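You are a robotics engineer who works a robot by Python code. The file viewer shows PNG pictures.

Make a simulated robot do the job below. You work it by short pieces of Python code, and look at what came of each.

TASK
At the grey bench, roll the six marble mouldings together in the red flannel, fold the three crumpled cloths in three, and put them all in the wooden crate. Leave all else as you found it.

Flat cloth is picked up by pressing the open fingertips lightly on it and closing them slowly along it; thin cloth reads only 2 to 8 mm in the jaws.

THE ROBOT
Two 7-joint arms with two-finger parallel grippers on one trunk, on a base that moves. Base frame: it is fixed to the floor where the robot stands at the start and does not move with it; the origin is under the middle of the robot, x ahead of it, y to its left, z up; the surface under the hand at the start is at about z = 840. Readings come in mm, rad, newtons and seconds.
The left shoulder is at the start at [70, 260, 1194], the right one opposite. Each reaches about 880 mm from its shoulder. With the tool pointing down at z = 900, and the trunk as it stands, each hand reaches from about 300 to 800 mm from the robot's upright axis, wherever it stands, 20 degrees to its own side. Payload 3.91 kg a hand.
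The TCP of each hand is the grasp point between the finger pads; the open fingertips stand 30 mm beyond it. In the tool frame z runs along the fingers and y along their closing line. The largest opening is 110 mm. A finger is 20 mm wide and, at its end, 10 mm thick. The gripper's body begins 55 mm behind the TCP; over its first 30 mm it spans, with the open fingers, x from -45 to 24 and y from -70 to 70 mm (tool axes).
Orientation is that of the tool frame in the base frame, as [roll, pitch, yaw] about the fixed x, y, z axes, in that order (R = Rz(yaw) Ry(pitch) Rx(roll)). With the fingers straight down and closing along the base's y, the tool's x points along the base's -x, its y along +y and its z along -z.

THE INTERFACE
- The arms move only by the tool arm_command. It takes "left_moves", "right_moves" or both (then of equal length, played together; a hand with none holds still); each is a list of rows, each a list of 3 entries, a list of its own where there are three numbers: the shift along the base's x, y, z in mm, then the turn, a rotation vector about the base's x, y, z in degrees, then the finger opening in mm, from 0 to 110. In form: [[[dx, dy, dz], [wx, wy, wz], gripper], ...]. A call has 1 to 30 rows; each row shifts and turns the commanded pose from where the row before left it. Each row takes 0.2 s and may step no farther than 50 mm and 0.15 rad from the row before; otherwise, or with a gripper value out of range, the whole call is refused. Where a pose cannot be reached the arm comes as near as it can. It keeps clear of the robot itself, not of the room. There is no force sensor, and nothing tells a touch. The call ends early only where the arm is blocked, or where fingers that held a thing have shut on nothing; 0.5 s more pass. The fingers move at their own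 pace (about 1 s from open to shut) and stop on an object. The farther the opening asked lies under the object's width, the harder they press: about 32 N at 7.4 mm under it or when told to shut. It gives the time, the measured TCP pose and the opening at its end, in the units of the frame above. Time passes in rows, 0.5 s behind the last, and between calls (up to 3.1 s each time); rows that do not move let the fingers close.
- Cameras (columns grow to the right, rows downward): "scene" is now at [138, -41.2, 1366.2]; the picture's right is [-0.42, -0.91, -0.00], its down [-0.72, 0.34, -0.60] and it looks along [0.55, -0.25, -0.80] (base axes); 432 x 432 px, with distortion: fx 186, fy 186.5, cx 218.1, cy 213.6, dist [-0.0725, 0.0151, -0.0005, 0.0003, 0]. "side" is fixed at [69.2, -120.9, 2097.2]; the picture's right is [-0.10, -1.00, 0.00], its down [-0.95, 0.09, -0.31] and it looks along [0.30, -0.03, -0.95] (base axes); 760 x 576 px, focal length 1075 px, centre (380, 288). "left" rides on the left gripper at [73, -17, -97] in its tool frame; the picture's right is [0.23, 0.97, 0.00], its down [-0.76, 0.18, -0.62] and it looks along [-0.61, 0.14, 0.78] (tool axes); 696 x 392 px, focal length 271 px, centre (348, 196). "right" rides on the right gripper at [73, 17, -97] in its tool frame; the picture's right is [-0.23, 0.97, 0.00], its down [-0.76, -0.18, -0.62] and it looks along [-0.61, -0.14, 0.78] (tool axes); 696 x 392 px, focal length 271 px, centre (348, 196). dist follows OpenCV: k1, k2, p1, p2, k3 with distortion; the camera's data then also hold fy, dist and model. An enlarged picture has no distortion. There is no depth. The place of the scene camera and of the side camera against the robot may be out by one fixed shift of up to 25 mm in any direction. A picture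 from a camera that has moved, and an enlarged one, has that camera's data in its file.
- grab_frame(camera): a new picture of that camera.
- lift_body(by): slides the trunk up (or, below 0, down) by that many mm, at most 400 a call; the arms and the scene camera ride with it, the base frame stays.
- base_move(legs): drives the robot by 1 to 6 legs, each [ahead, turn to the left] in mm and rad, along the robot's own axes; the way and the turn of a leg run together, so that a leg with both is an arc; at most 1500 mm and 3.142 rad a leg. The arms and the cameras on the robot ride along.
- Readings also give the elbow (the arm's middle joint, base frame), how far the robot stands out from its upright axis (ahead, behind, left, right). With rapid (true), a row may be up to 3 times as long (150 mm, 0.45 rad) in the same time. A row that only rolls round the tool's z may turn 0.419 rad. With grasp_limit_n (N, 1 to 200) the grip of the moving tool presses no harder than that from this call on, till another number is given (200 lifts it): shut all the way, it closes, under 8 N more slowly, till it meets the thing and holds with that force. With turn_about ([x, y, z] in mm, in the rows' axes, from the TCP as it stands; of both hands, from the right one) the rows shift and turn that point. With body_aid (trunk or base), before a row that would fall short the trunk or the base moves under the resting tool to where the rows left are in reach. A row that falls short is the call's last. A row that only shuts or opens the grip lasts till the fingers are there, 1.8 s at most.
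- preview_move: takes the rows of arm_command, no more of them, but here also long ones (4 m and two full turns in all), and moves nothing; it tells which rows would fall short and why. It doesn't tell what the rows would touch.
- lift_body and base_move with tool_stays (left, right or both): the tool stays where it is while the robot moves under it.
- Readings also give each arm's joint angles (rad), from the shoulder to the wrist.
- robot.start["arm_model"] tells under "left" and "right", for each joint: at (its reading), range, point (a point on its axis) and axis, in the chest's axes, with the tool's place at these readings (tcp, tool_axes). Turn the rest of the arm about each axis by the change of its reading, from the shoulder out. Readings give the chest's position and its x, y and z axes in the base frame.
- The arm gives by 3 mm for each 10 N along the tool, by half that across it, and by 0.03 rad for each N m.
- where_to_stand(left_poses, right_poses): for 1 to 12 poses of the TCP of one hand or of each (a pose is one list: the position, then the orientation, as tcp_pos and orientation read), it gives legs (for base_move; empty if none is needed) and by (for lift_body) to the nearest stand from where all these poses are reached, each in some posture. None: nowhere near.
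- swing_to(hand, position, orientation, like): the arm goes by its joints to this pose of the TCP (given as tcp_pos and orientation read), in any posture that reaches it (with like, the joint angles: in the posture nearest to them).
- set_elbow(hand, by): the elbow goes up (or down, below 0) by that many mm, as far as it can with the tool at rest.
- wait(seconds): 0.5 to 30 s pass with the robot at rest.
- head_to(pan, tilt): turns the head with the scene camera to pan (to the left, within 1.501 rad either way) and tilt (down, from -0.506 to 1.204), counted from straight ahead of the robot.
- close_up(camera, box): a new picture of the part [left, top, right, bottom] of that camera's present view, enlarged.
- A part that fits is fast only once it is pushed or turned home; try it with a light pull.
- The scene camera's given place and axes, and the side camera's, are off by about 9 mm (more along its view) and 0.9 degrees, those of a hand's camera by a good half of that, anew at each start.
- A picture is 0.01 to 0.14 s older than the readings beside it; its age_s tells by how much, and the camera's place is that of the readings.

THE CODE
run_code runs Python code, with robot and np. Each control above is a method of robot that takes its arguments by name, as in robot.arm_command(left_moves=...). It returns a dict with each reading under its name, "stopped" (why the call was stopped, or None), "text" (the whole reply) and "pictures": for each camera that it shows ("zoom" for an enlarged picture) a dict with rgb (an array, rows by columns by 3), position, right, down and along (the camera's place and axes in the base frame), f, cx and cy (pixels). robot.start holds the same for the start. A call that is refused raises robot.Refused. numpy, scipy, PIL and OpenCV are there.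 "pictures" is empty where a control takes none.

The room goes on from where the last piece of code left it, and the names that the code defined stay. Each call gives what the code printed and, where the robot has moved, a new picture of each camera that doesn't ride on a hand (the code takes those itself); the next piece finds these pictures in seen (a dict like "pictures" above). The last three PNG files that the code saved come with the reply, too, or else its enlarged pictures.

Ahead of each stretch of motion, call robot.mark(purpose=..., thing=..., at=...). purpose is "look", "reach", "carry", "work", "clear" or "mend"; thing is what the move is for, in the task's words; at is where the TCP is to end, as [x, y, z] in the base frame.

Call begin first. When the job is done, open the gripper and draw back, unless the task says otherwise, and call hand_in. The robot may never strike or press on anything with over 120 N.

Request:
begin()

```text
The code runs in /workdir/runs/start0.
time_s: 0.0
left_tcp_pos: [527.3, -6.0, 1086.2]
left_orientation: [3.14, -0.002, 3.142]
left_opening: 110.2
left_joint angles: [2.386, -0.206, -2.438, 1.534, -0.51, 0.826, -2.873]
left_elbow: [339.0, 163.0, 1444.0]
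right_tcp_pos: [415.0, -478.7, 1069.0]
right_orientation: [-3.142, 0.0, 3.142]
right_opening: 110.2
right_joint angles: [-0.379, 2.283, 0.227, 2.021, -1.044, 0.476, 2.374]
right_elbow: [191.0, -542.0, 1417.0]
trunk travel left (down, up): [-704.0, 236.0]
robot x, y, heading: [2.0, -1.0, -0.003]
stands out: [580.0, 280.0, 330.0, 620.0]
chest position: [0.2, -0.3, 1193.7]
chest axes: [[1.0, 0.0, -0.0002], [0.0, 1.0, 0.0002], [0.0002, -0.0002, 1.0]]
head pan, tilt: [-0.436, 0.925]
at 0 s; pictures: scene, side
```

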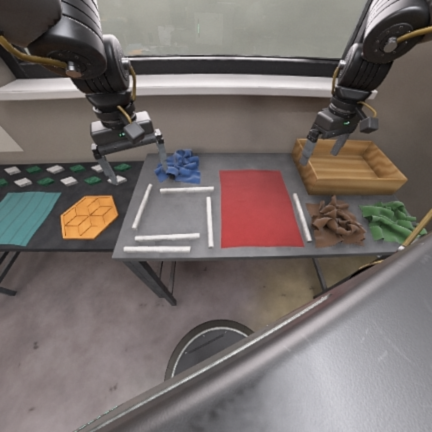

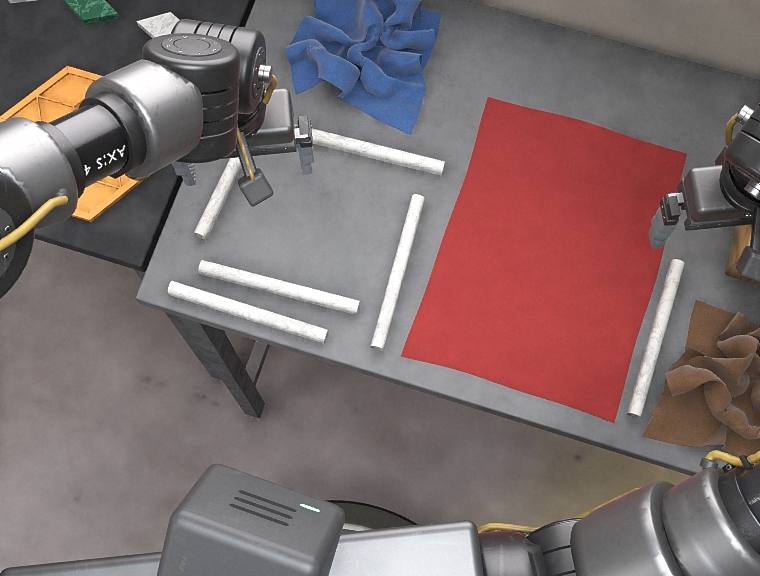

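```python
import numpy as np, cv2
from PIL import Image
print(robot.start.keys())
for k,v in robot.start['pictures'].items():
    print(k,{a:(b if a!='rgb' else b.shape) for a,b in v.items()})
print(robot.start['arm_model'])
print(robot.start['text'])
r=robot.close_up(camera='scene',box=[100,110,432,290])
z=r['pictures']['zoom']; print({a:(b if a!='rgb' else b.shape) for a,b in z.items()})
Image.fromarray(z['rgb']).save('a.png')
r=robot.grab_frame(camera='left'); L=r['pictures']['left']; Image.fromarray(L['rgb']).save('b.png')
print({a:(b if a!='rgb' else b.shape) for a,b in L.items()})
r=robot.grab_frame(camera='right'); R=r['pictures']['right']; Image.fromarray(R['rgb']).save('c.png')
print({a:(b if a!='rgb' else b.shape) for a,b in R.items()})
```

```text
dict_keys(['stopped', 'text', 'time_s', 'left_tcp_pos', 'left_orientation', 'left_opening', 'left_joint angles', 'left_elbow', 'right_tcp_pos', 'right_orientation', 'right_opening', 'right_joint angles', 'right_elbow', 'trunk travel left (down, up)', 'robot x, y, heading', 'stands out', 'chest position', 'chest axes', 'head pan, tilt', 'pictures', 'arm_model'])
scene {'position': array([ 138. ,  -41.2, 1366.2]), 'right': array([-4.220e-01, -9.066e-01, -1.000e-04]), 'down': array([-0.724 ,  0.3371, -0.6018]), 'along': array([ 0.5456, -0.2539, -0.7987]), 'f': 186.0, 'cx': 218.1, 'cy': 213.6, 'fy': 186.5, 'dist': array([-0.0725,  0.0151, -0.0005,  0.0003,  0.    ]), 'model': 'radial', 'age_s': 0.047, 'rgb': (432, 432, 3)}
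right {'position': array([ 341.3, -462.6, 1166.2]), 'right': array([0.2273, 0.9738, 0.0019]), 'down': array([ 0.7616, -0.1791,  0.6228]), 'along': array([ 0.6068, -0.1402, -0.7823]), 'f': 270.9, 'cx': 348.0, 'cy': 196.0, 'age_s': 0.036, 'rgb': (392, 696, 3)}
left {'position': array([ 453.3,  -24.1, 1183.7]), 'right': array([-0.2269,  0.9739,  0.0033]), 'down': array([0.7624, 0.1756, 0.6228]), 'along': array([ 0.6059,  0.1438, -0.7824]), 'f': 270.9, 'cx': 348.0, 'cy': 196.0, 'age_s': 0.046, 'rgb': (392, 696, 3)}
side {'position': array([  69.2, -120.9, 2097.2]), 'right': array([-0.0983, -0.9952,  0.    ]), 'down': array([-0.9473,  0.0936, -0.3063]), 'along': array([ 0.3048, -0.0301, -0.9519]), 'f': 1074.8, 'cx': 380.0, 'cy': 288.0, 'age_s': 0.029, 'rgb': (576, 760, 3)}
{'left': {'at': [2.38499, -0.2063, -2.43892, 1.53345, -0.50981, 0.82624, -2.87334], 'range': [[-1.15192, 2.96706], [-0.40143, 2.56563], [-2.56563, 2.56563], [0.03491, 2.51327], [-1.46608, 1.46608], [-2.00713, 2.00713], [-3.00197, 3.00197]], 'point': [[69.8, 188.1, 0.0], [69.8, 260.4, 0.0], [146.1, 237.2, 80.8], [338.4, 163.3, 250.2], [472.1, 9.2, 135.4], [527.1, -5.8, 82.8], [527.0, -5.7, 27.8]], 'axis': [[0.0, -1.0, 0.0002], [-0.7273, 0.0002, 0.6863], [-0.6717, 0.2047, -0.7119], [0.5773, 0.7469, -0.3299], [-0.654, 0.181, -0.7345], [0.2654, 0.9642, 0.0014], [0.0009, -0.0016, 1.0]], 'slides': [False, False, False, False, False, False, False], 'tcp': [526.9, -5.5, -107.2], 'tool_axes': [[-1.0, 0.0004, 0.0009], [0.0004, 1.0, 0.0016], [-0.0009, 0.0016, -1.0]]}, 'right': {'at': [-0.37804, 2.28307, 0.22689, 2.02161, -1.04423, 0.477, 2.37452], 'range': [[-1.15192, 2.96706], [-0.40143, 2.56563], [-2.56563, 2.56563], [0.03491, 2.51327], [-1.46608, 1.46608], [-2.00713, 2.00713], [-3.00197, 3.00197]], 'point': [[69.8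, -187.5, 0.1], [69.8, -259.9, 0.1], [97.2, -345.8, 69.1], [191.1, -541.6, 223.8], [388.8, -453.6, 134.6], [414.5, -478.3, 65.7], [414.5, -478.2, 10.7]], 'axis': [[0.0, -1.0, 0.0002], [-0.9294, 0.0001, 0.369], [0.2412, -0.7567, 0.6077], [0.063, 0.637, 0.7683], [0.639, -0.617, 0.4593], [0.6944, 0.7196, 0.0007], [0.0006, 0.0004, -1.0]], 'slides': [False, False, False, False, False, False, False], 'tcp': [414.6, -478.2, -124.3], 'tool_axes': [[-1.0, 0.0005, -0.0006], [0.0005, 1.0, 0.0004], [0.0006, 0.0004, -1.0]]}}
time_s: 0.0
left_tcp_pos: [527.3, -6.0, 1086.2]
left_orientation: [3.14, -0.002, 3.142]
left_opening: 110.2
left_joint angles: [2.386, -0.206, -2.438, 1.534, -0.51, 0.826, -2.873]
left_elbow: [339.0, 163.0, 1444.0]
right_tcp_pos: [415.0, -478.7, 1069.0]
right_orientation: [-3.142, 0.0, 3.142]
right_opening: 110.2
right_joint angles: [-0.379, 2.283, 0.227, 2.021, -1.044, 0.476, 2.374]
right_elbow: [191.0, -542.0, 1417.0]
trunk travel left (down, up): [-704.0, 236.0]
robot x, y, heading: [2.0, -1.0, -0.003]
stands out: [580.0, 280.0, 330.0, 620.0]
chest position: [0.2, -0.3, 1193.7]
chest axes: [[1.0, 0.0, -0.0002], [0.0, 1.0, 0.0002], [0.0002, -0.0002, 1.0]]
head pan, tilt: [-0.436, 0.925]
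{'position': array([ 138. ,  -41.2, 1366.2]), 'right': array([-4.220e-01, -9.066e-01, -1.000e-04]), 'down': array([-0.724 ,  0.3371, -0.6018]), 'along': array([ 0.5456, -0.2539, -0.7987]), 'f': 225.1, 'cx': 150.0, 'cy': 233.7, 'age_s': 0.047, 'rgb': (432, 432, 3)}
{'position': array([ 453.3,  -24.1, 1183.7]), 'right': array([-0.2269,  0.9739,  0.0033]), 'down': array([0.7624, 0.1756, 0.6228]), 'along': array([ 0.6059,  0.1438, -0.7824]), 'f': 270.9, 'cx': 348.0, 'cy': 196.0, 'age_s': 0.046, 'rgb': (392, 696, 3)}
{'position': array([ 341.3, -462.6, 1166.2]), 'right': array([0.2273, 0.9738, 0.0019]), 'down': array([ 0.7616, -0.1791,  0.6228]), 'along': array([ 0.6068, -0.1402, -0.7823]), 'f': 270.9, 'cx': 348.0, 'cy': 196.0, 'age_s': 0.036, 'rgb': (392, 696, 3)}
at 0 s; pictures: a.png, b.png, c.png
```

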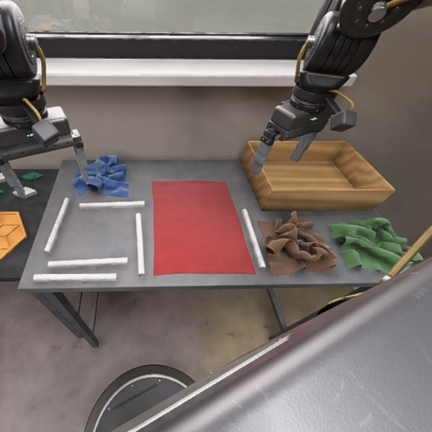

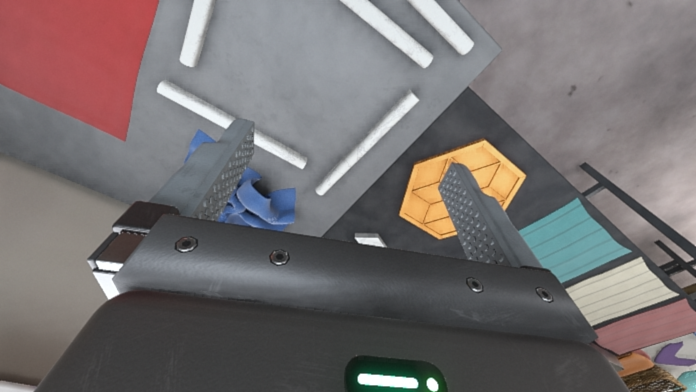

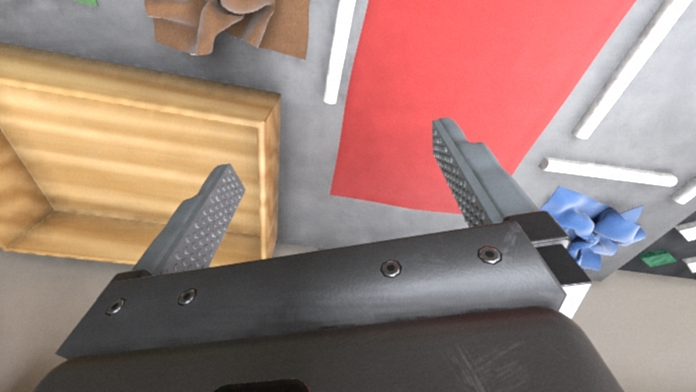

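```python
from scipy.spatial.transform import Rotation as Rot
def proj(cam,P):
    P=np.atleast_2d(np.asarray(P,float))-cam['position']
    z=P@cam['along']; x=P@cam['right']/z; y=P@cam['down']/z
    if 'dist' in cam and cam['dist'] is not None:
        k1,k2,p1,p2,k3=cam['dist']; r2=x*x+y*y
        rad=1+k1*r2+k2*r2**2+k3*r2**3
        x,y=x*rad+2*p1*x*y+p2*(r2+2*x*x), y*rad+p1*(r2+2*y*y)+2*p2*x*y
    u=cam['cx']+cam['f']*x; v=cam['cy']+cam.get('fy',cam['f'])*y
    u[z<=0]=-1e4
    return np.stack([u,v],-1)
def ray(cam,uv):
    uv=np.atleast_2d(np.asarray(uv,float))
    x=(uv[:,0]-cam['cx'])/cam['f']; y=(uv[:,1]-cam['cy'])/cam.get('fy',cam['f'])
    if 'dist' in cam and cam['dist'] is not None:
        K=np.array([[cam['f'],0,cam['cx']],[0,cam.get('fy',cam['f']),cam['cy']],[0,0,1.]])
        p=cv2.undistortPointsIter(uv.reshape(-1,1,2),K,np.array(cam['dist']),None,None,(3,50,1e-9)).reshape(-1,2); x,y=p[:,0],p[:,1]
    d=x[:,None]*cam['right']+y[:,None]*cam['down']+cam['along']
    return d/np.linalg.norm(d,axis=1)[:,None]
def hit(cam,uv,z):
    d=ray(cam,uv); t=(z-cam['position'][2])/d[:,2]
    return cam['position']+d*t[:,None]
def tri(obs):
    A=np.zeros((3,3));b=np.zeros(3)
    for cam,uv in obs:
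        d=ray(cam,uv)[0]; M=np.eye(3)-np.outer(d,d); A+=M;b+=M@cam['position']
    p=np.linalg.solve(A,b)
    res=[np.linalg.norm(np.cross(p-c['position'],ray(c,uv)[0])) for c,uv in obs]
    return p,np.round(res,1)
S0=robot.start['pictures']
sc=robot.grab_frame(camera='scene')['pictures']['scene']; sd=robot.grab_frame(camera='side')['pictures']['side']
print(tri([(sd,(489,97)),(L,(126,141)),(sc,(220,170))]))
print(tri([(sd,(686,153)),(R,(331,193)),(sc,(280,170))]))
print(tri([(sd,(402,356)),(sc,(221.5,247))]))
print(tri([(sd,(615,422)),(sc,(304,247))]))
print(tri([(sd,(136,297)),(sc,(112,257)),(L,(501,50))]))
for n,b in enumerate([[100,140,220,260],[200,140,320,260],[290,130,432,272]]):
    z=robot.close_up(camera='scene',box=b)['pictures']['zoom']
    Image.fromarray(z['rgb']).resize((864,864),Image.LANCZOS).save(f'z{n}.png')
```

```text
(array([ 740.14085454, -331.89171347,  794.308055  ]), array([ 3.5, 13.8, 11.4]))
(array([ 608.51107542, -562.04944606,  826.11669503]), array([14.1, 17. ,  3.3]))
(array([ 401.27235374, -179.57038346,  776.58711862]), array([2.6, 2.6]))
(array([ 281.0954307 , -433.48954146,  789.26813429]), array([6.3, 6.3]))
(array([472.493051  , 141.43510455, 869.37052624]), array([11.9,  9.9,  2.9]))
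at 0 s; pictures: z0.png, z1.png, z2.png
```

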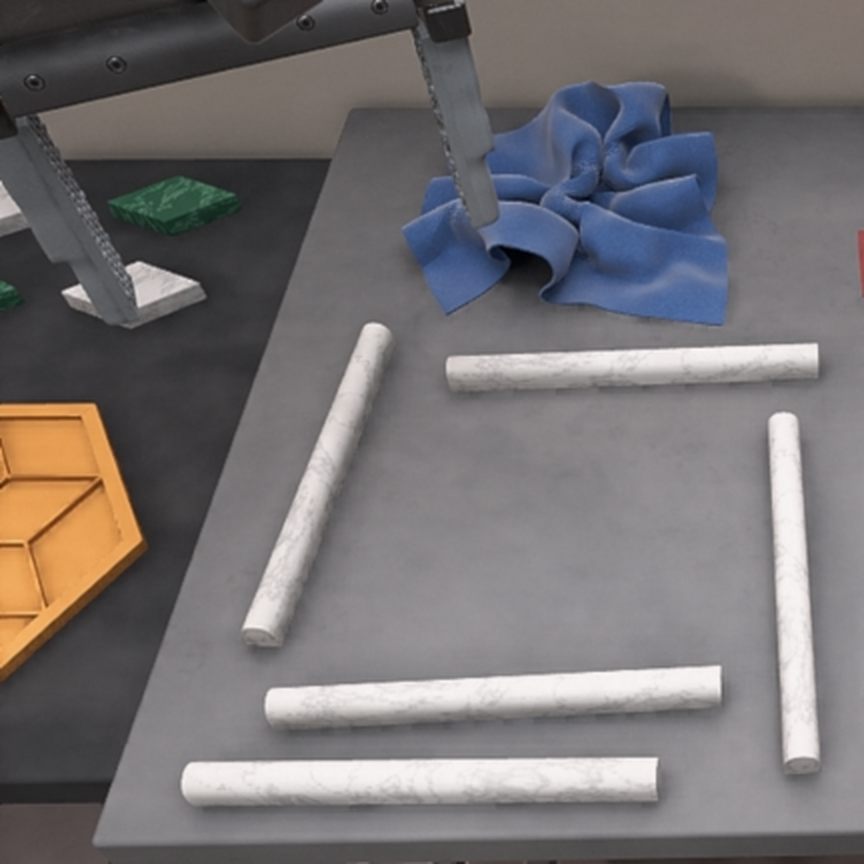

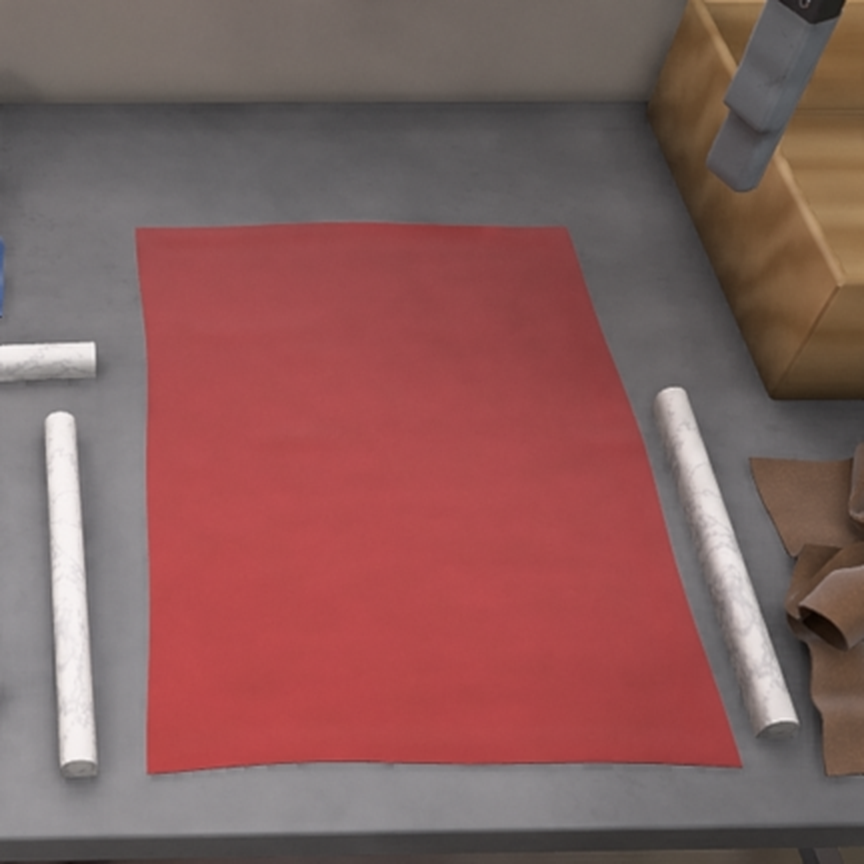

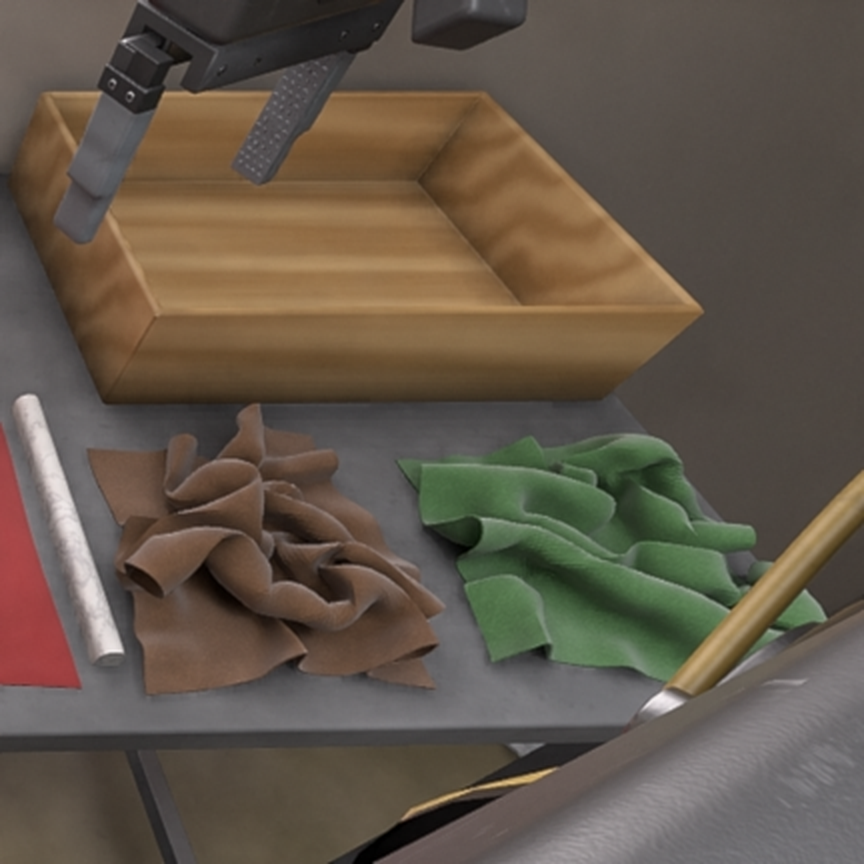

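```python
SIZES={'scene':(432,432),'side':(760,576),'left':(696,392),'right':(696,392)}
def tiles(camera,n=3,box=None):
    W,H=SIZES[camera]
    if box is None: box=[0,0,W,H]
    out=[]
    w=(box[2]-box[0])/n; h=(box[3]-box[1])/n
    for i in range(n):
        for j in range(n):
            b=[max(0,box[0]+i*w-4),max(0,box[1]+j*h-4),min(W,box[0]+(i+1)*w+4),min(H,box[1]+(j+1)*h+4)]
            out.append(robot.close_up(camera=camera,box=[int(round(x)) for x in b])['pictures']['zoom'])
    return out
TH=np.radians(-25.0)
def setB(th):
    global TH,EA,EL
    TH=th; EA=np.array([np.cos(th),np.sin(th),0]); EL=np.array([-np.sin(th),np.cos(th),0])
setB(TH)
def B(a,l,z): return a*EA+l*EL+np.array([0,0,z])
def toB(P):
    P=np.asarray(P,float); return np.stack([P@EA,P@EL,P[...,2]],-1)
def ortho(cams,z,arng,lrng,s=1.0,grid=50,fn=None):
    if isinstance(cams,dict): cams=[cams]
    A=np.arange(arng[1],arng[0],-1/s); Lr=np.arange(lrng[1],lrng[0],-1/s)
    LL,AA=np.meshgrid(Lr,A)
    P=AA.reshape(-1,1)*EA+LL.reshape(-1,1)*EL+np.array([0,0,z])
    out=np.zeros(AA.shape+(3,),np.uint8); best=np.zeros(AA.shape)
    for c in cams:
        uv=proj(c,P).reshape(AA.shape+(2,)).astype(np.float32)
        H,W=c['rgb'].shape[:2]
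        m=np.minimum(np.minimum(uv[...,0],W-uv[...,0]),np.minimum(uv[...,1],H-uv[...,1]))
        im=cv2.remap(np.ascontiguousarray(c['rgb']),uv[...,0]-0.5,uv[...,1]-0.5,cv2.INTER_CUBIC)
        k=m>best; out[k]=im[k]; best[k]=m[k]
    if grid:
        o=out.copy()
        for a in range(int(np.ceil(arng[0]/grid))*grid,int(arng[1])+1,grid):
            y=int(round((arng[1]-a)*s)); cv2.line(o,(0,y),(o.shape[1],y),(255,255,0),1)
        for l in range(int(np.ceil(lrng[0]/grid))*grid,int(lrng[1])+1,grid):
            x=int(round((lrng[1]-l)*s)); cv2.line(o,(x,0),(x,o.shape[0]),(255,255,0),1)
        out=cv2.addWeighted(out,0.75,o,0.25,0)
        for a in range(int(np.ceil(arng[0]/grid))*grid,int(arng[1])+1,grid):
            y=int(round((arng[1]-a)*s)); cv2.putText(out,str(a),(2,y-2),0,0.4,(255,255,0),1,cv2.LINE_AA)
        for l in range(int(np.ceil(lrng[0]/grid))*grid,int(lrng[1])+1,grid):
            x=int(round((lrng[1]-l)*s)); cv2.putText(out,str(l),(x+2,12),0,0.4,(255,255,0),1,cv2.LINE_AA)
    if fn: Image.fromarray(out).save(fn)
    return out
T0={'scene':tiles('scene',3,[100,120,432,280]),'side':tiles('side',3),'left':tiles('left',3),'right':tiles('right',3)}
o1=ortho(T0['scene'],840,(330,950),(-850,420),1.1,fn='o1.png')
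o2=ortho(T0['side'],840,(330,950),(-850,420),1.1,fn='o2.png')
o3=np.vstack([ortho(T0['left'],840,(330,950),(-850,420),0.9),ortho(T0['right'],840,(330,950),(-850,420),0.9)])
Image.fromarray(o3).save('o3.png')
```

```text
at 0 s; pictures: o1.png, o2.png, o3.png
```

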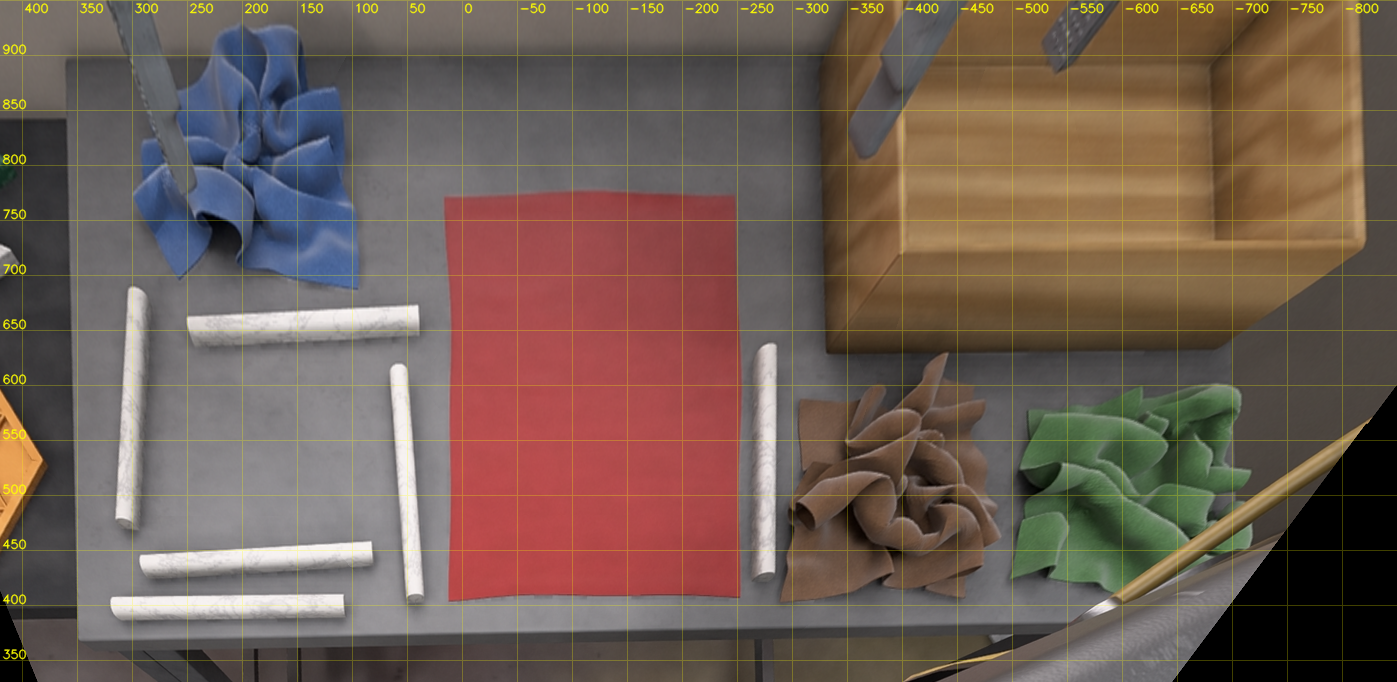

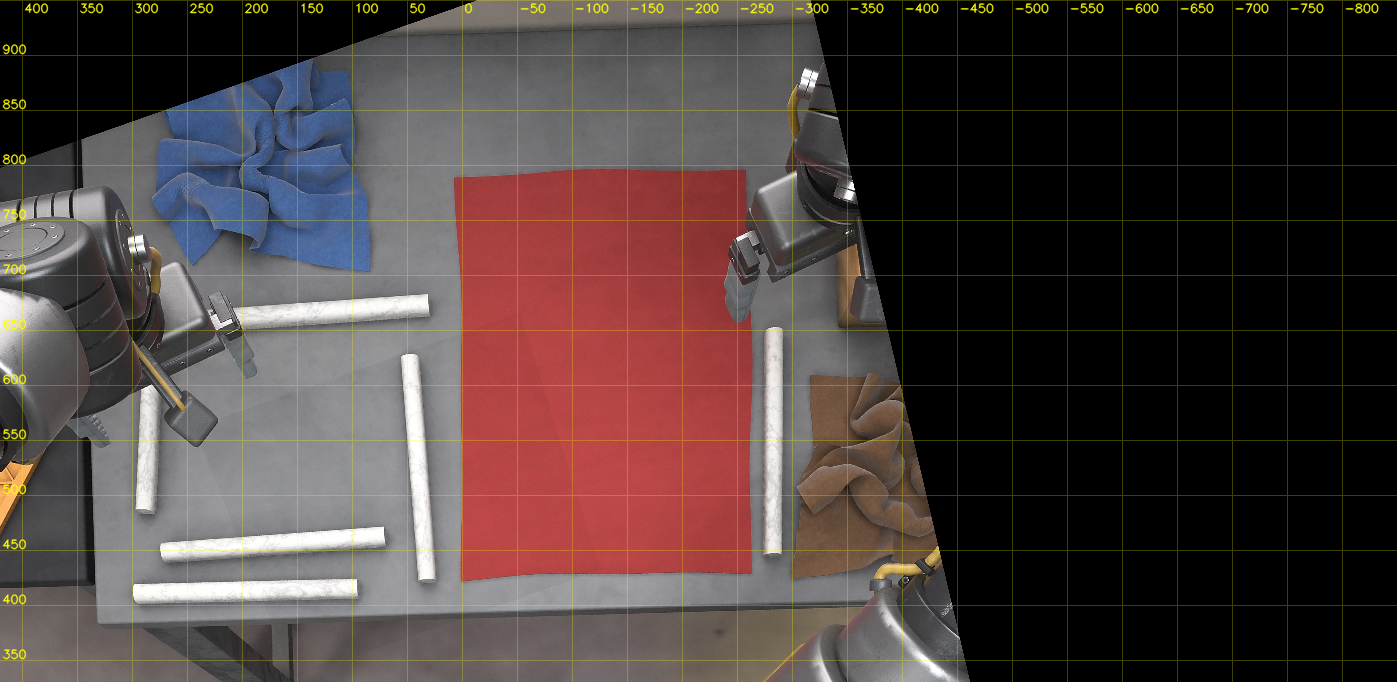

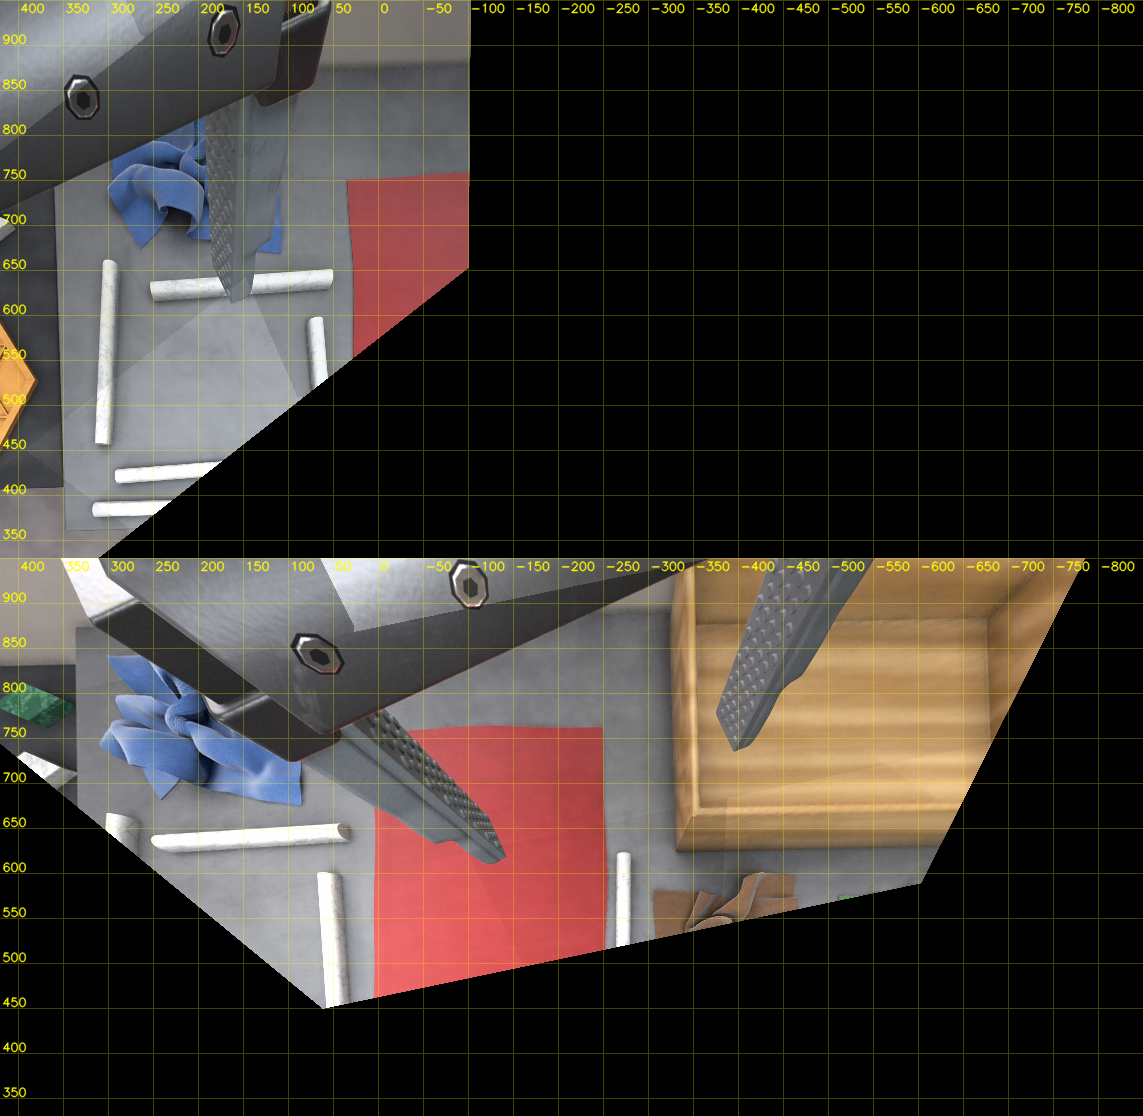

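```python
def patch(cams,a,l,z=840,half=25,s=5,label=''):
    o=ortho(cams,z,(a-half,a+half),(l-half,l+half),s,grid=10)
    cv2.putText(o,label,(60,o.shape[0]-6),0,0.5,(0,255,255),1,cv2.LINE_AA)
    return o
def sheet(ims,nc,fn):
    h=max(i.shape[0] for i in ims)+4;w=max(i.shape[1] for i in ims)+4
    nr=(len(ims)+nc-1)//nc
    o=np.zeros((nr*h,nc*w,3),np.uint8)
    for k,i in enumerate(ims): o[k//nc*h:k//nc*h+i.shape[0],k%nc*w:k%nc*w+i.shape[1]]=i
    Image.fromarray(o).save(fn)
def corner_red(cams,a,l,z=840,half=22,s=5):
    o=ortho(cams,z,(a-half,a+half),(l-half,l+half),s,grid=0).astype(int)
    return o
G={'scene':dict(FL=(771,16),FR=(772,-249),NL=(404,12),NR=(407,-252),blue=(688,95),brown=(587,-306),brown2=(403,-289),bNL=(368,349),bFL=(897,360),crate=(628,-331)),
   'side':dict(FL=(789,7),FR=(796,-258),NL=(422,1),NR=(429,-263),blue=(703,84),brown=(609,-316),brown2=(424,-299),bNL=(384,332),crate=(654,-343)),
   'left':dict(FL=(750,35),blue=(668,108),bNL=(362,348)),
   'right':dict(FR=(762,-248),blue=(676,86),brown=(581,-306),bFL=(873,336),crate=(624,-331))}
sheet([patch(T0['scene'],*v,label='scene '+k) for k,v in G['scene'].items()],5,'o1.png')
sheet([patch(T0['side'],*v,label='side '+k) for k,v in G['side'].items()],5,'o2.png')
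sheet([patch(T0[c],*v,label=c+' '+k) for c in ('left','right') for k,v in G[c].items()],5,'o3.png')
```

```text
at 0 s; pictures: o1.png, o2.png, o3.png
```

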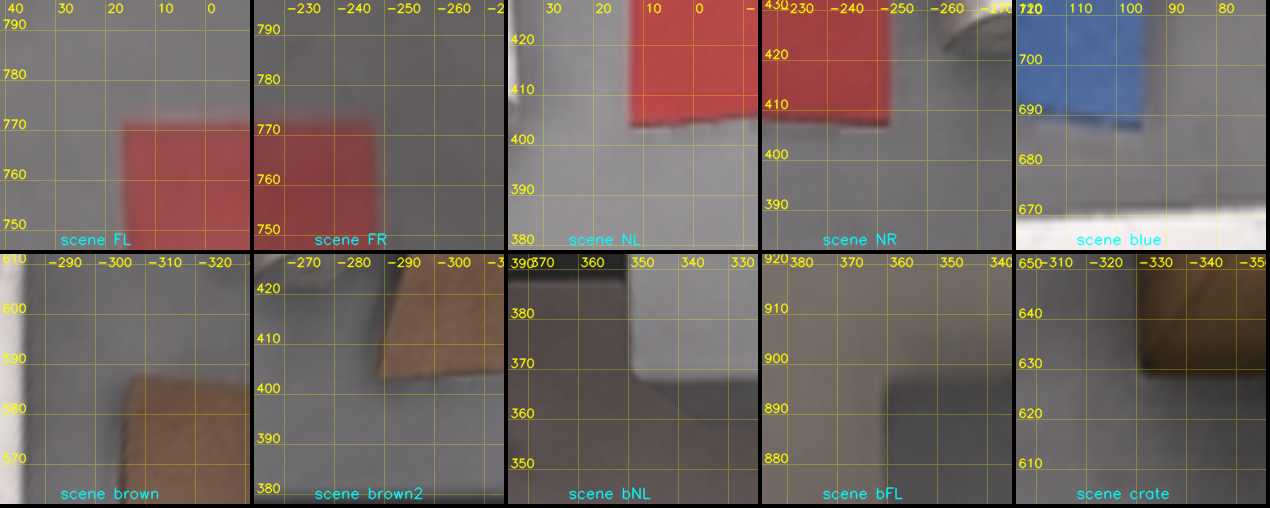

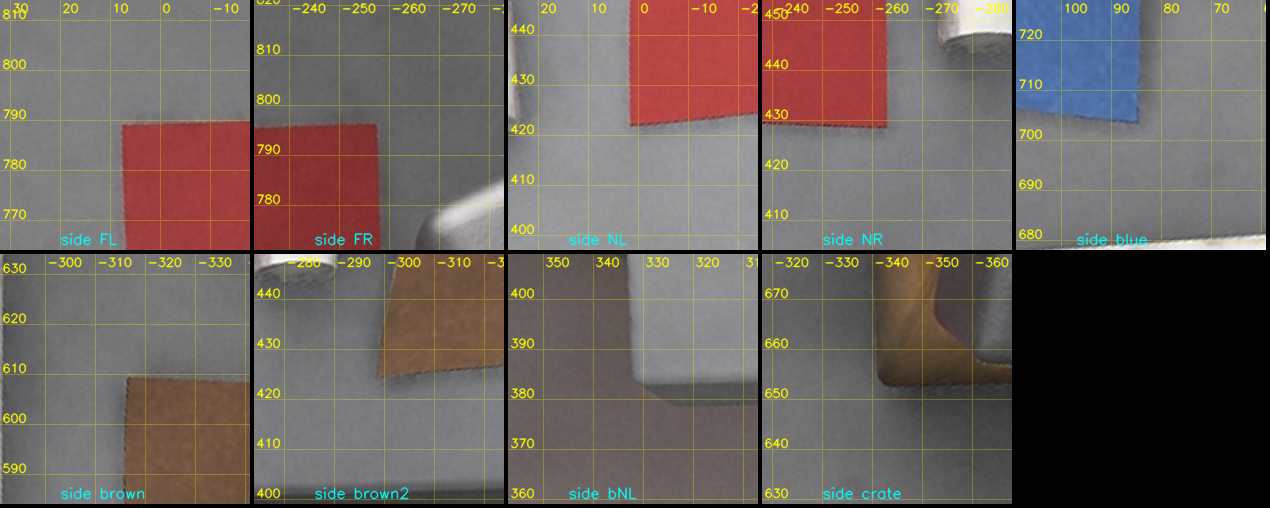

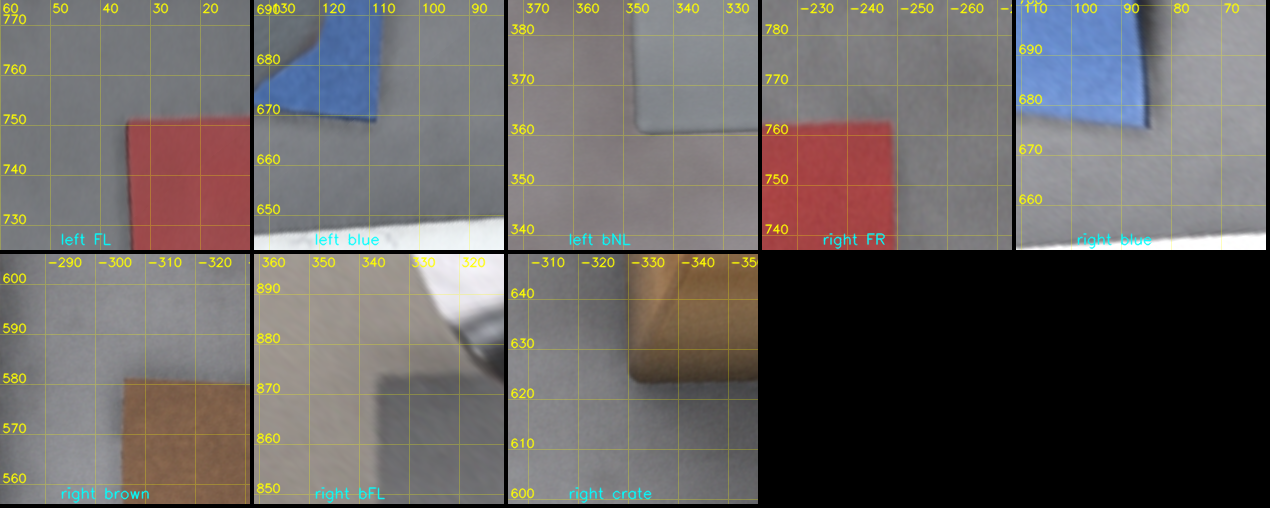

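```python
G={'scene':dict(FL=(771.7,16.8),FR=(772.6,-248.2),NL=(403.7,12.7),NR=(407,-252.2),blue=(687.2,94.7),brown=(587.5,-306.8),brown2=(402.7,-288.6),bNL=(367.7,349.3),bFL=(896.7,360.5),crate=(628.5,-330.3)),
 'side':dict(FL=(789.2,7.5),FR=(796.2,-257.5),NL=(421.8,1.7),NR=(428.5,-263),blue=(703.3,84.4),brown=(609.4,-316.3),brown2=(424.3,-298.5),bNL=(383.2,332.2),crate=(652.5,-341)),
 'left':dict(FL=(751,34.7),blue=(668.7,108.5),bNL=(360.2,347.5)),
 'right':dict(FR=(762.7,-249),blue=(675.3,85),brown=(581.2,-305.6),bFL=(874,336.5),crate=(623.2,-330.8))}
def Rof(o): return Rot.from_euler('xyz',o).as_matrix()
st=robot.start
def tippts(st,h,op=None):
    R_=Rof(st[h+'_orientation']);p=np.array(st[h+'_tcp_pos']); op=st[h+'_opening'] if op is None else op
    out={}
    for sg in (1,-1):
        out[sg]=np.array([p+R_@np.array([x,sg*(op/2+y),30]) for x,y in [(10,0),(-10,0),(-10,10),(10,10)]])
    return out
def zoom_at(camera,cam,P,half):
    uv=proj(cam,P)[0]; W,H=SIZES[camera]
    b=[max(0,uv[0]-half),max(0,uv[1]-half),min(W,uv[0]+half),min(H,uv[1]+half)]
    return robot.close_up(camera=camera,box=[int(round(x)) for x in b])['pictures']['zoom']
def drawpoly(z,pts,col=(255,0,0),S=1):
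    im=z if isinstance(z,np.ndarray) else None
def crop_tip(camera,cam,pts,half,size=380):
    z=zoom_at(camera,cam,pts.mean(0),half)
    im=z['rgb'].copy(); k=size/min(im.shape[:2]); im=cv2.resize(im,None,fx=k,fy=k,interpolation=cv2.INTER_CUBIC)
    uv=proj(z,pts)*k
    for i,q in enumerate(uv): cv2.circle(im,(int(q[0]),int(q[1])),2,[(255,0,0),(0,255,0),(0,0,255),(255,255,0)][i],-1)
    return im,z,k
ims=[];Z={}
for h,c in (('left',L),('right',R)):
    for sg,pts in tippts(st,h).items():
        im,z,k=crop_tip(h,c,pts,33); Z[h,h,sg]=(z,k); ims.append(im); print(h,sg,im.shape,np.round(proj(z,pts)*k,1).tolist())
sheet(ims,2,'o1.png')
ims=[]
for h in ('left','right'):
    for sg,pts in tippts(st,h).items():
        im,z,k=crop_tip('scene',sc,pts,25); Z['scene',h,sg]=(z,k); ims.append(im); print(h,sg,im.shape,np.round(proj(z,pts)*k,1).tolist())
sheet(ims,2,'o2.png')
ims=[]
for h,sg in (('left',1),('left',-1),('right',1)):
        pts=tippts(st,h)[sg]
        im,z,k=crop_tip('side',sd,pts,48); Z['side',h,sg]=(z,k); ims.append(im); print(h,sg,im.shape,np.round(proj(z,pts)*k,1).tolist())
sheet(ims,2,'o3.png')
```

```text
left 1 (380, 675, 3) [[335.1, 96.2], [246.6, 257.7], [335.7, 274.8], [430.5, 116.3]]
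left -1 (380, 675, 3) [[391.9, 94.5], [393.1, 294.2], [281.7, 272.8], [270.2, 69.0]]
right 1 (380, 675, 3) [[277.7, 98.0], [275.3, 299.2], [387.2, 277.3], [400.0, 71.9]]
right -1 (380, 675, 3) [[339.0, 98.9], [427.2, 261.4], [337.6, 278.9], [242.9, 119.4]]
left 1 (380, 380, 3) [[210.5, 208.8], [203.7, 170.4], [172.5, 179.2], [178.5, 218.0]]
left -1 (380, 380, 3) [[187.0, 211.6], [172.3, 176.2], [200.8, 168.2], [216.1, 203.2]]
right 1 (380, 380, 3) [[214.9, 207.7], [180.1, 177.3], [159.4, 184.3], [194.0, 214.9]]
right -1 (380, 380, 3) [[194.3, 210.4], [158.4, 184.2], [176.0, 178.3], [212.2, 204.2]]
left 1 (380, 501, 3) [[269.5, 222.2], [266.4, 152.6], [228.7, 156.0], [231.5, 225.6]]
left -1 (380, 501, 3) [[235.2, 227.8], [229.9, 158.7], [267.4, 155.3], [272.9, 224.4]]
right 1 (380, 501, 3) [[277.2, 224.0], [264.2, 152.8], [226.9, 156.3], [239.7, 227.5]]
at 0 s; pictures: o1.png, o2.png, o3.png
```

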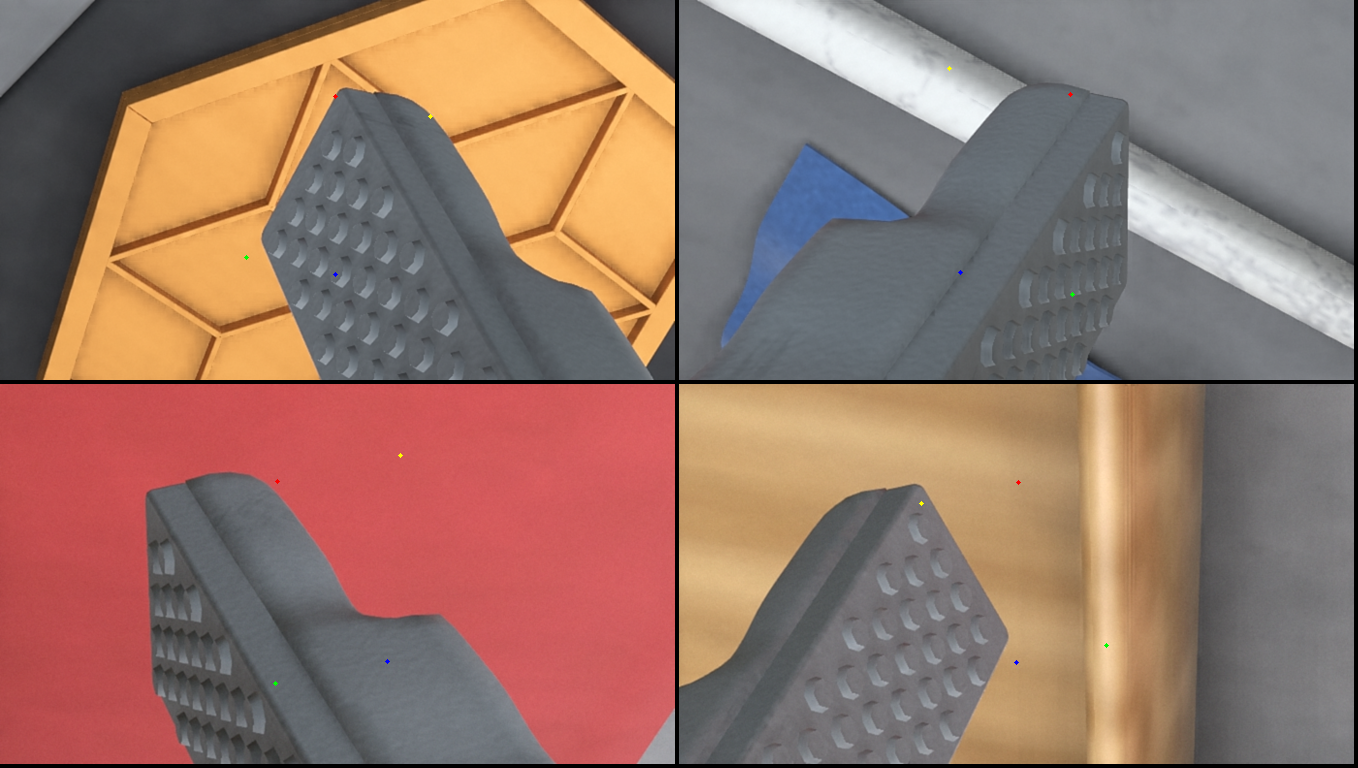

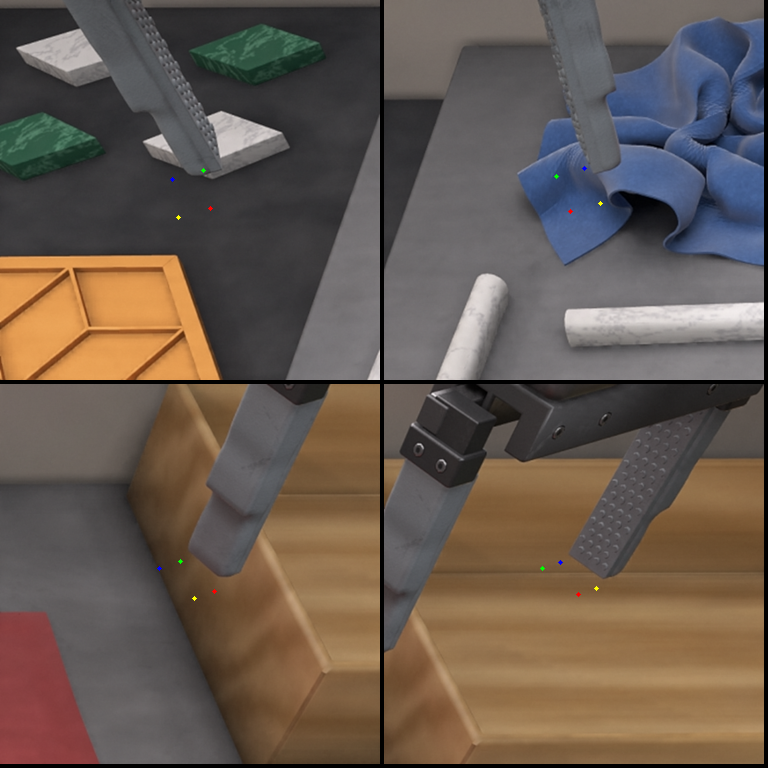

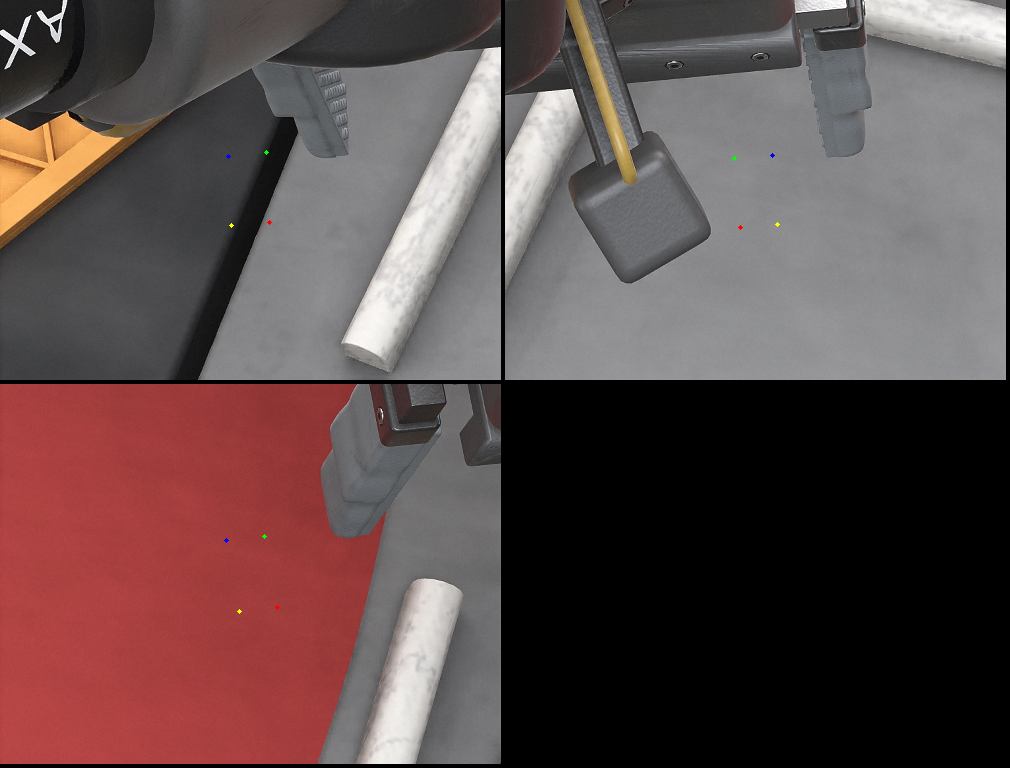

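```python
from scipy.optimize import least_squares
TIP={('left','left',1):{0:(342,86),1:(260,238)},('left','left',-1):{0:(450,100),1:(448,283)},
     ('right','right',1):{0:(145,108),1:(153,306)},('right','right',-1):{0:(242,99),1:(331,252)},
     ('scene','left',1):{0:(219,174)},('scene','left',-1):{0:(210,173)},('scene','right',1):{0:(240,188)},('scene','right',-1):{0:(220,194),1:(186,170)},
     ('side','left',1):{0:(349,155)},('side','left',-1):{0:(322,157)},('side','right',1):{0:(371,149)}}
def axes(c): 
    M=np.stack([c['right'],c['down'],c['along']],1); u,s,vt=np.linalg.svd(M); return u@vt
C0={'scene':sc,'side':sd,'left':L,'right':R}
OBS=[] # (camname, campos, camaxes, ray in cam frame, kind, key)
for c in G:
    for k,(a,l) in G[c].items():
        d=B(a,l,840)-C0[c]['position']; d/=np.linalg.norm(d)
        OBS.append((c,C0[c]['position'],axes(C0[c]),axes(C0[c]).T@d,'pt',k))
for (c,h,sg),dd in TIP.items():
    z,k=Z[c,h,sg]
    for i,uv in dd.items():
        d=ray(z,np.array(uv)/k)[0]
        OBS.append((c,C0[c]['position'],axes(C0[c]),axes(C0[c]).T@d,'tip',(h,sg,i,Rof(st[h+'_orientation']),np.array(st[h+'_tcp_pos']),st[h+'_opening'])))
CN=['scene','side','left','right']
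DZ={'FL':1.5,'FR':1.5,'NL':1.5,'NR':1.5,'blue':1.5,'brown':1.5,'brown2':1.5,'bNL':0,'bFL':0,'crate':1}
def solve(OBS,init,verbose=True,zprior=(840,30)):
    keys=sorted({o[5] for o in OBS if o[4]=='pt'})
    x0=np.concatenate([np.zeros(24),[835,9,30,0],np.array([init[k][:2] for k in keys]).ravel()])
    def unpack(x): return {c:x[6*i:6*i+6] for i,c in enumerate(CN)},x[24],x[25:28],dict(zip(keys,x[28:].reshape(-1,2)))
    def res(x,parts=False):
        cc,zt,(w,tz,dy),pts=unpack(x); r=[]
        for c,p,M,d,kind,key in OBS:
            pos=p+M@cc[c][:3]; dd=M@Rot.from_rotvec(cc[c][3:]).apply(d)
            if kind=='pt': P=np.array([*pts[key],zt+DZ.get(key,0)]); s=0.6 if c in('left','right') else 0.7
            else:
                h,sg,i,R_,tp,op=key; P=tp+R_@np.array([w*(1-2*i),sg*(op/2+dy),tz]); s=0.3 if c in('left','right') else 1.2
            e=np.cross(P-pos,dd); r.append(e/s)
        if parts: return r
        pr=[]
        for c in CN:
            hand=c in('left','right')
            pr+=list(cc[c][:3]/(3.5 if hand else 14))+list(cc[c][3:]/(0.006 if hand else 0.012))
        pr+=[(zt-zprior[0])/zprior[1],(w-9.5)/1,(tz-30)/0.7,dy/0.7]
        return np.concatenate([np.ravel(r),pr])
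    s=least_squares(res,x0,loss='soft_l1',f_scale=2.0,x_scale='jac')
    cc,zt,fg,pts=unpack(s.x)
    cov=np.linalg.inv(s.jac.T@s.jac)
    if verbose:
        for c in CN: print(c,np.round(cc[c][:3],1),np.round(np.degrees(cc[c][3:]),2))
        print('zt',zt,'+-',np.sqrt(cov[24,24]),'finger',fg)
        print([(o[0],o[5] if o[4]=='pt' else o[5][:3],round(float(np.linalg.norm(e)),1)) for o,e in zip(OBS,res(s.x,True))])
        for k in keys: print(k,np.round(toB(np.array([*pts[k],zt])),1))
    return cc,zt,pts
INIT={k:B(a,l,840) for k,(a,l) in G['scene'].items()}
CC,ZT,PTS=solve(OBS,INIT)
```

```text
scene [-10.9   9.6   6.2] [ 0.06  0.41 -0.53]
side [-14.8   8.7   6.5] [-0.47 -0.42  0.22]
left [-1.9  2.4 -7.1] [ 0.21 -0.41  0.15]
right [10.5 -0.6 -3.6] [-0.32  0.07 -0.24]
zt 837.4078192531086 +- 1.5906647654703605 finger [ 9.75307257 30.25604917  0.46840179]
[('scene', 'FL', 0.0), ('scene', 'FR', 0.5), ('scene', 'NL', 0.3), ('scene', 'NR', 0.4), ('scene', 'blue', 0.2), ('scene', 'brown', 1.1), ('scene', 'brown2', 0.4), ('scene', 'bNL', 0.3), ('scene', 'bFL', 0.0), ('scene', 'crate', 0.5), ('side', 'FL', 0.3), ('side', 'FR', 0.1), ('side', 'NL', 0.2), ('side', 'NR', 0.3), ('side', 'blue', 0.3), ('side', 'brown', 0.1), ('side', 'brown2', 0.3), ('side', 'bNL', 0.3), ('side', 'crate', 0.5), ('left', 'FL', 0.3), ('left', 'blue', 0.3), ('left', 'bNL', 0.6), ('right', 'FR', 0.4), ('right', 'blue', 0.3), ('right', 'brown', 0.6), ('right', 'bFL', 0.0), ('right', 'crate', 0.8), ('left', ('left', 1, 0), 0.2), ('left', ('left', 1, 1), 0.2), ('left', ('left', -1, 0), 0.4), ('left', ('left', -1, 1), 0.4), ('right', ('right', 1, 0), 0.6), ('right', ('right', 1, 1), 1.9), ('right', ('right', -1, 0), 0.4), ('right', ('right', -1, 1), 0.7), ('scene', ('left', 1, 0), 1.0), ('scene', ('left',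 -1, 0), 1.0), ('scene', ('right', 1, 0), 0.5), ('scene', ('right', -1, 0), 0.3), ('scene', ('right', -1, 1), 0.7), ('side', ('left', 1, 0), 0.2), ('side', ('left', -1, 0), 0.4), ('side', ('right', 1, 0), 0.3)]
FL [757.7  23.9 837.4]
FR [ 763.5 -238.1  837.4]
NL [395.6  18.7 837.4]
NR [ 401.4 -243.4  837.4]
bFL [876.4 360.7 837.4]
bNL [358.6 347.7 837.4]
blue [673.4 100.2 837.4]
brown [ 579.7 -296.3  837.4]
brown2 [ 397.2 -279.   837.4]
crate [ 622.2 -321.1  837.4]
at 0 s; pictures: none, as the robot has not moved
```

```python
def fix(z,name,base):
    # z: picture (maybe enlarged); base: un-enlarged camera data at the same pose
    M=axes(base); c=CC[name]; Rw=M@Rot.from_rotvec(c[3:]).as_matrix()@M.T
    o=dict(z); Mz=Rw@axes(z); o['position']=z['position']+M@c[:3]
    o['right'],o['down'],o['along']=Mz[:,0],Mz[:,1],Mz[:,2]; o['raw']=z; o['name']=name
    return o
print(np.round(axes(T0['scene'][0])-axes(sc),3).max(), np.round(axes(T0['side'][0])-axes(sd),3).max())
setB(np.radians(-23.6))
def grab(name):
    p=robot.grab_frame(camera=name)['pictures'][name]; return fix(p,name,p)
def zoom(name,box):
    z=robot.close_up(camera=name,box=[int(round(x)) for x in box])['pictures']['zoom']; return fix(z,name,z)
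def ztiles(name,n=3,box=None): return [fix(z,name,z) for z in tiles(name,n,box)]
F0={c:[fix(z,c,z) for z in T0[c]] for c in T0}
ortho(F0['scene'],ZT+8,(340,720),(-320,380),2,fn='o1.png')
ortho(F0['side'],ZT+8,(340,720),(-320,380),2,fn='o2.png')
z=zoom('scene',[196,228,226,258]); z2=zoom('scene',[122,215,146,239]); z3=zoom('left',[150,60,210,110])
sheet([z['rgb'],z2['rgb'],z3['rgb']],3,'o3.png')
```

```text
0.0 0.0
at 0 s; pictures: o1.png, o2.png
```

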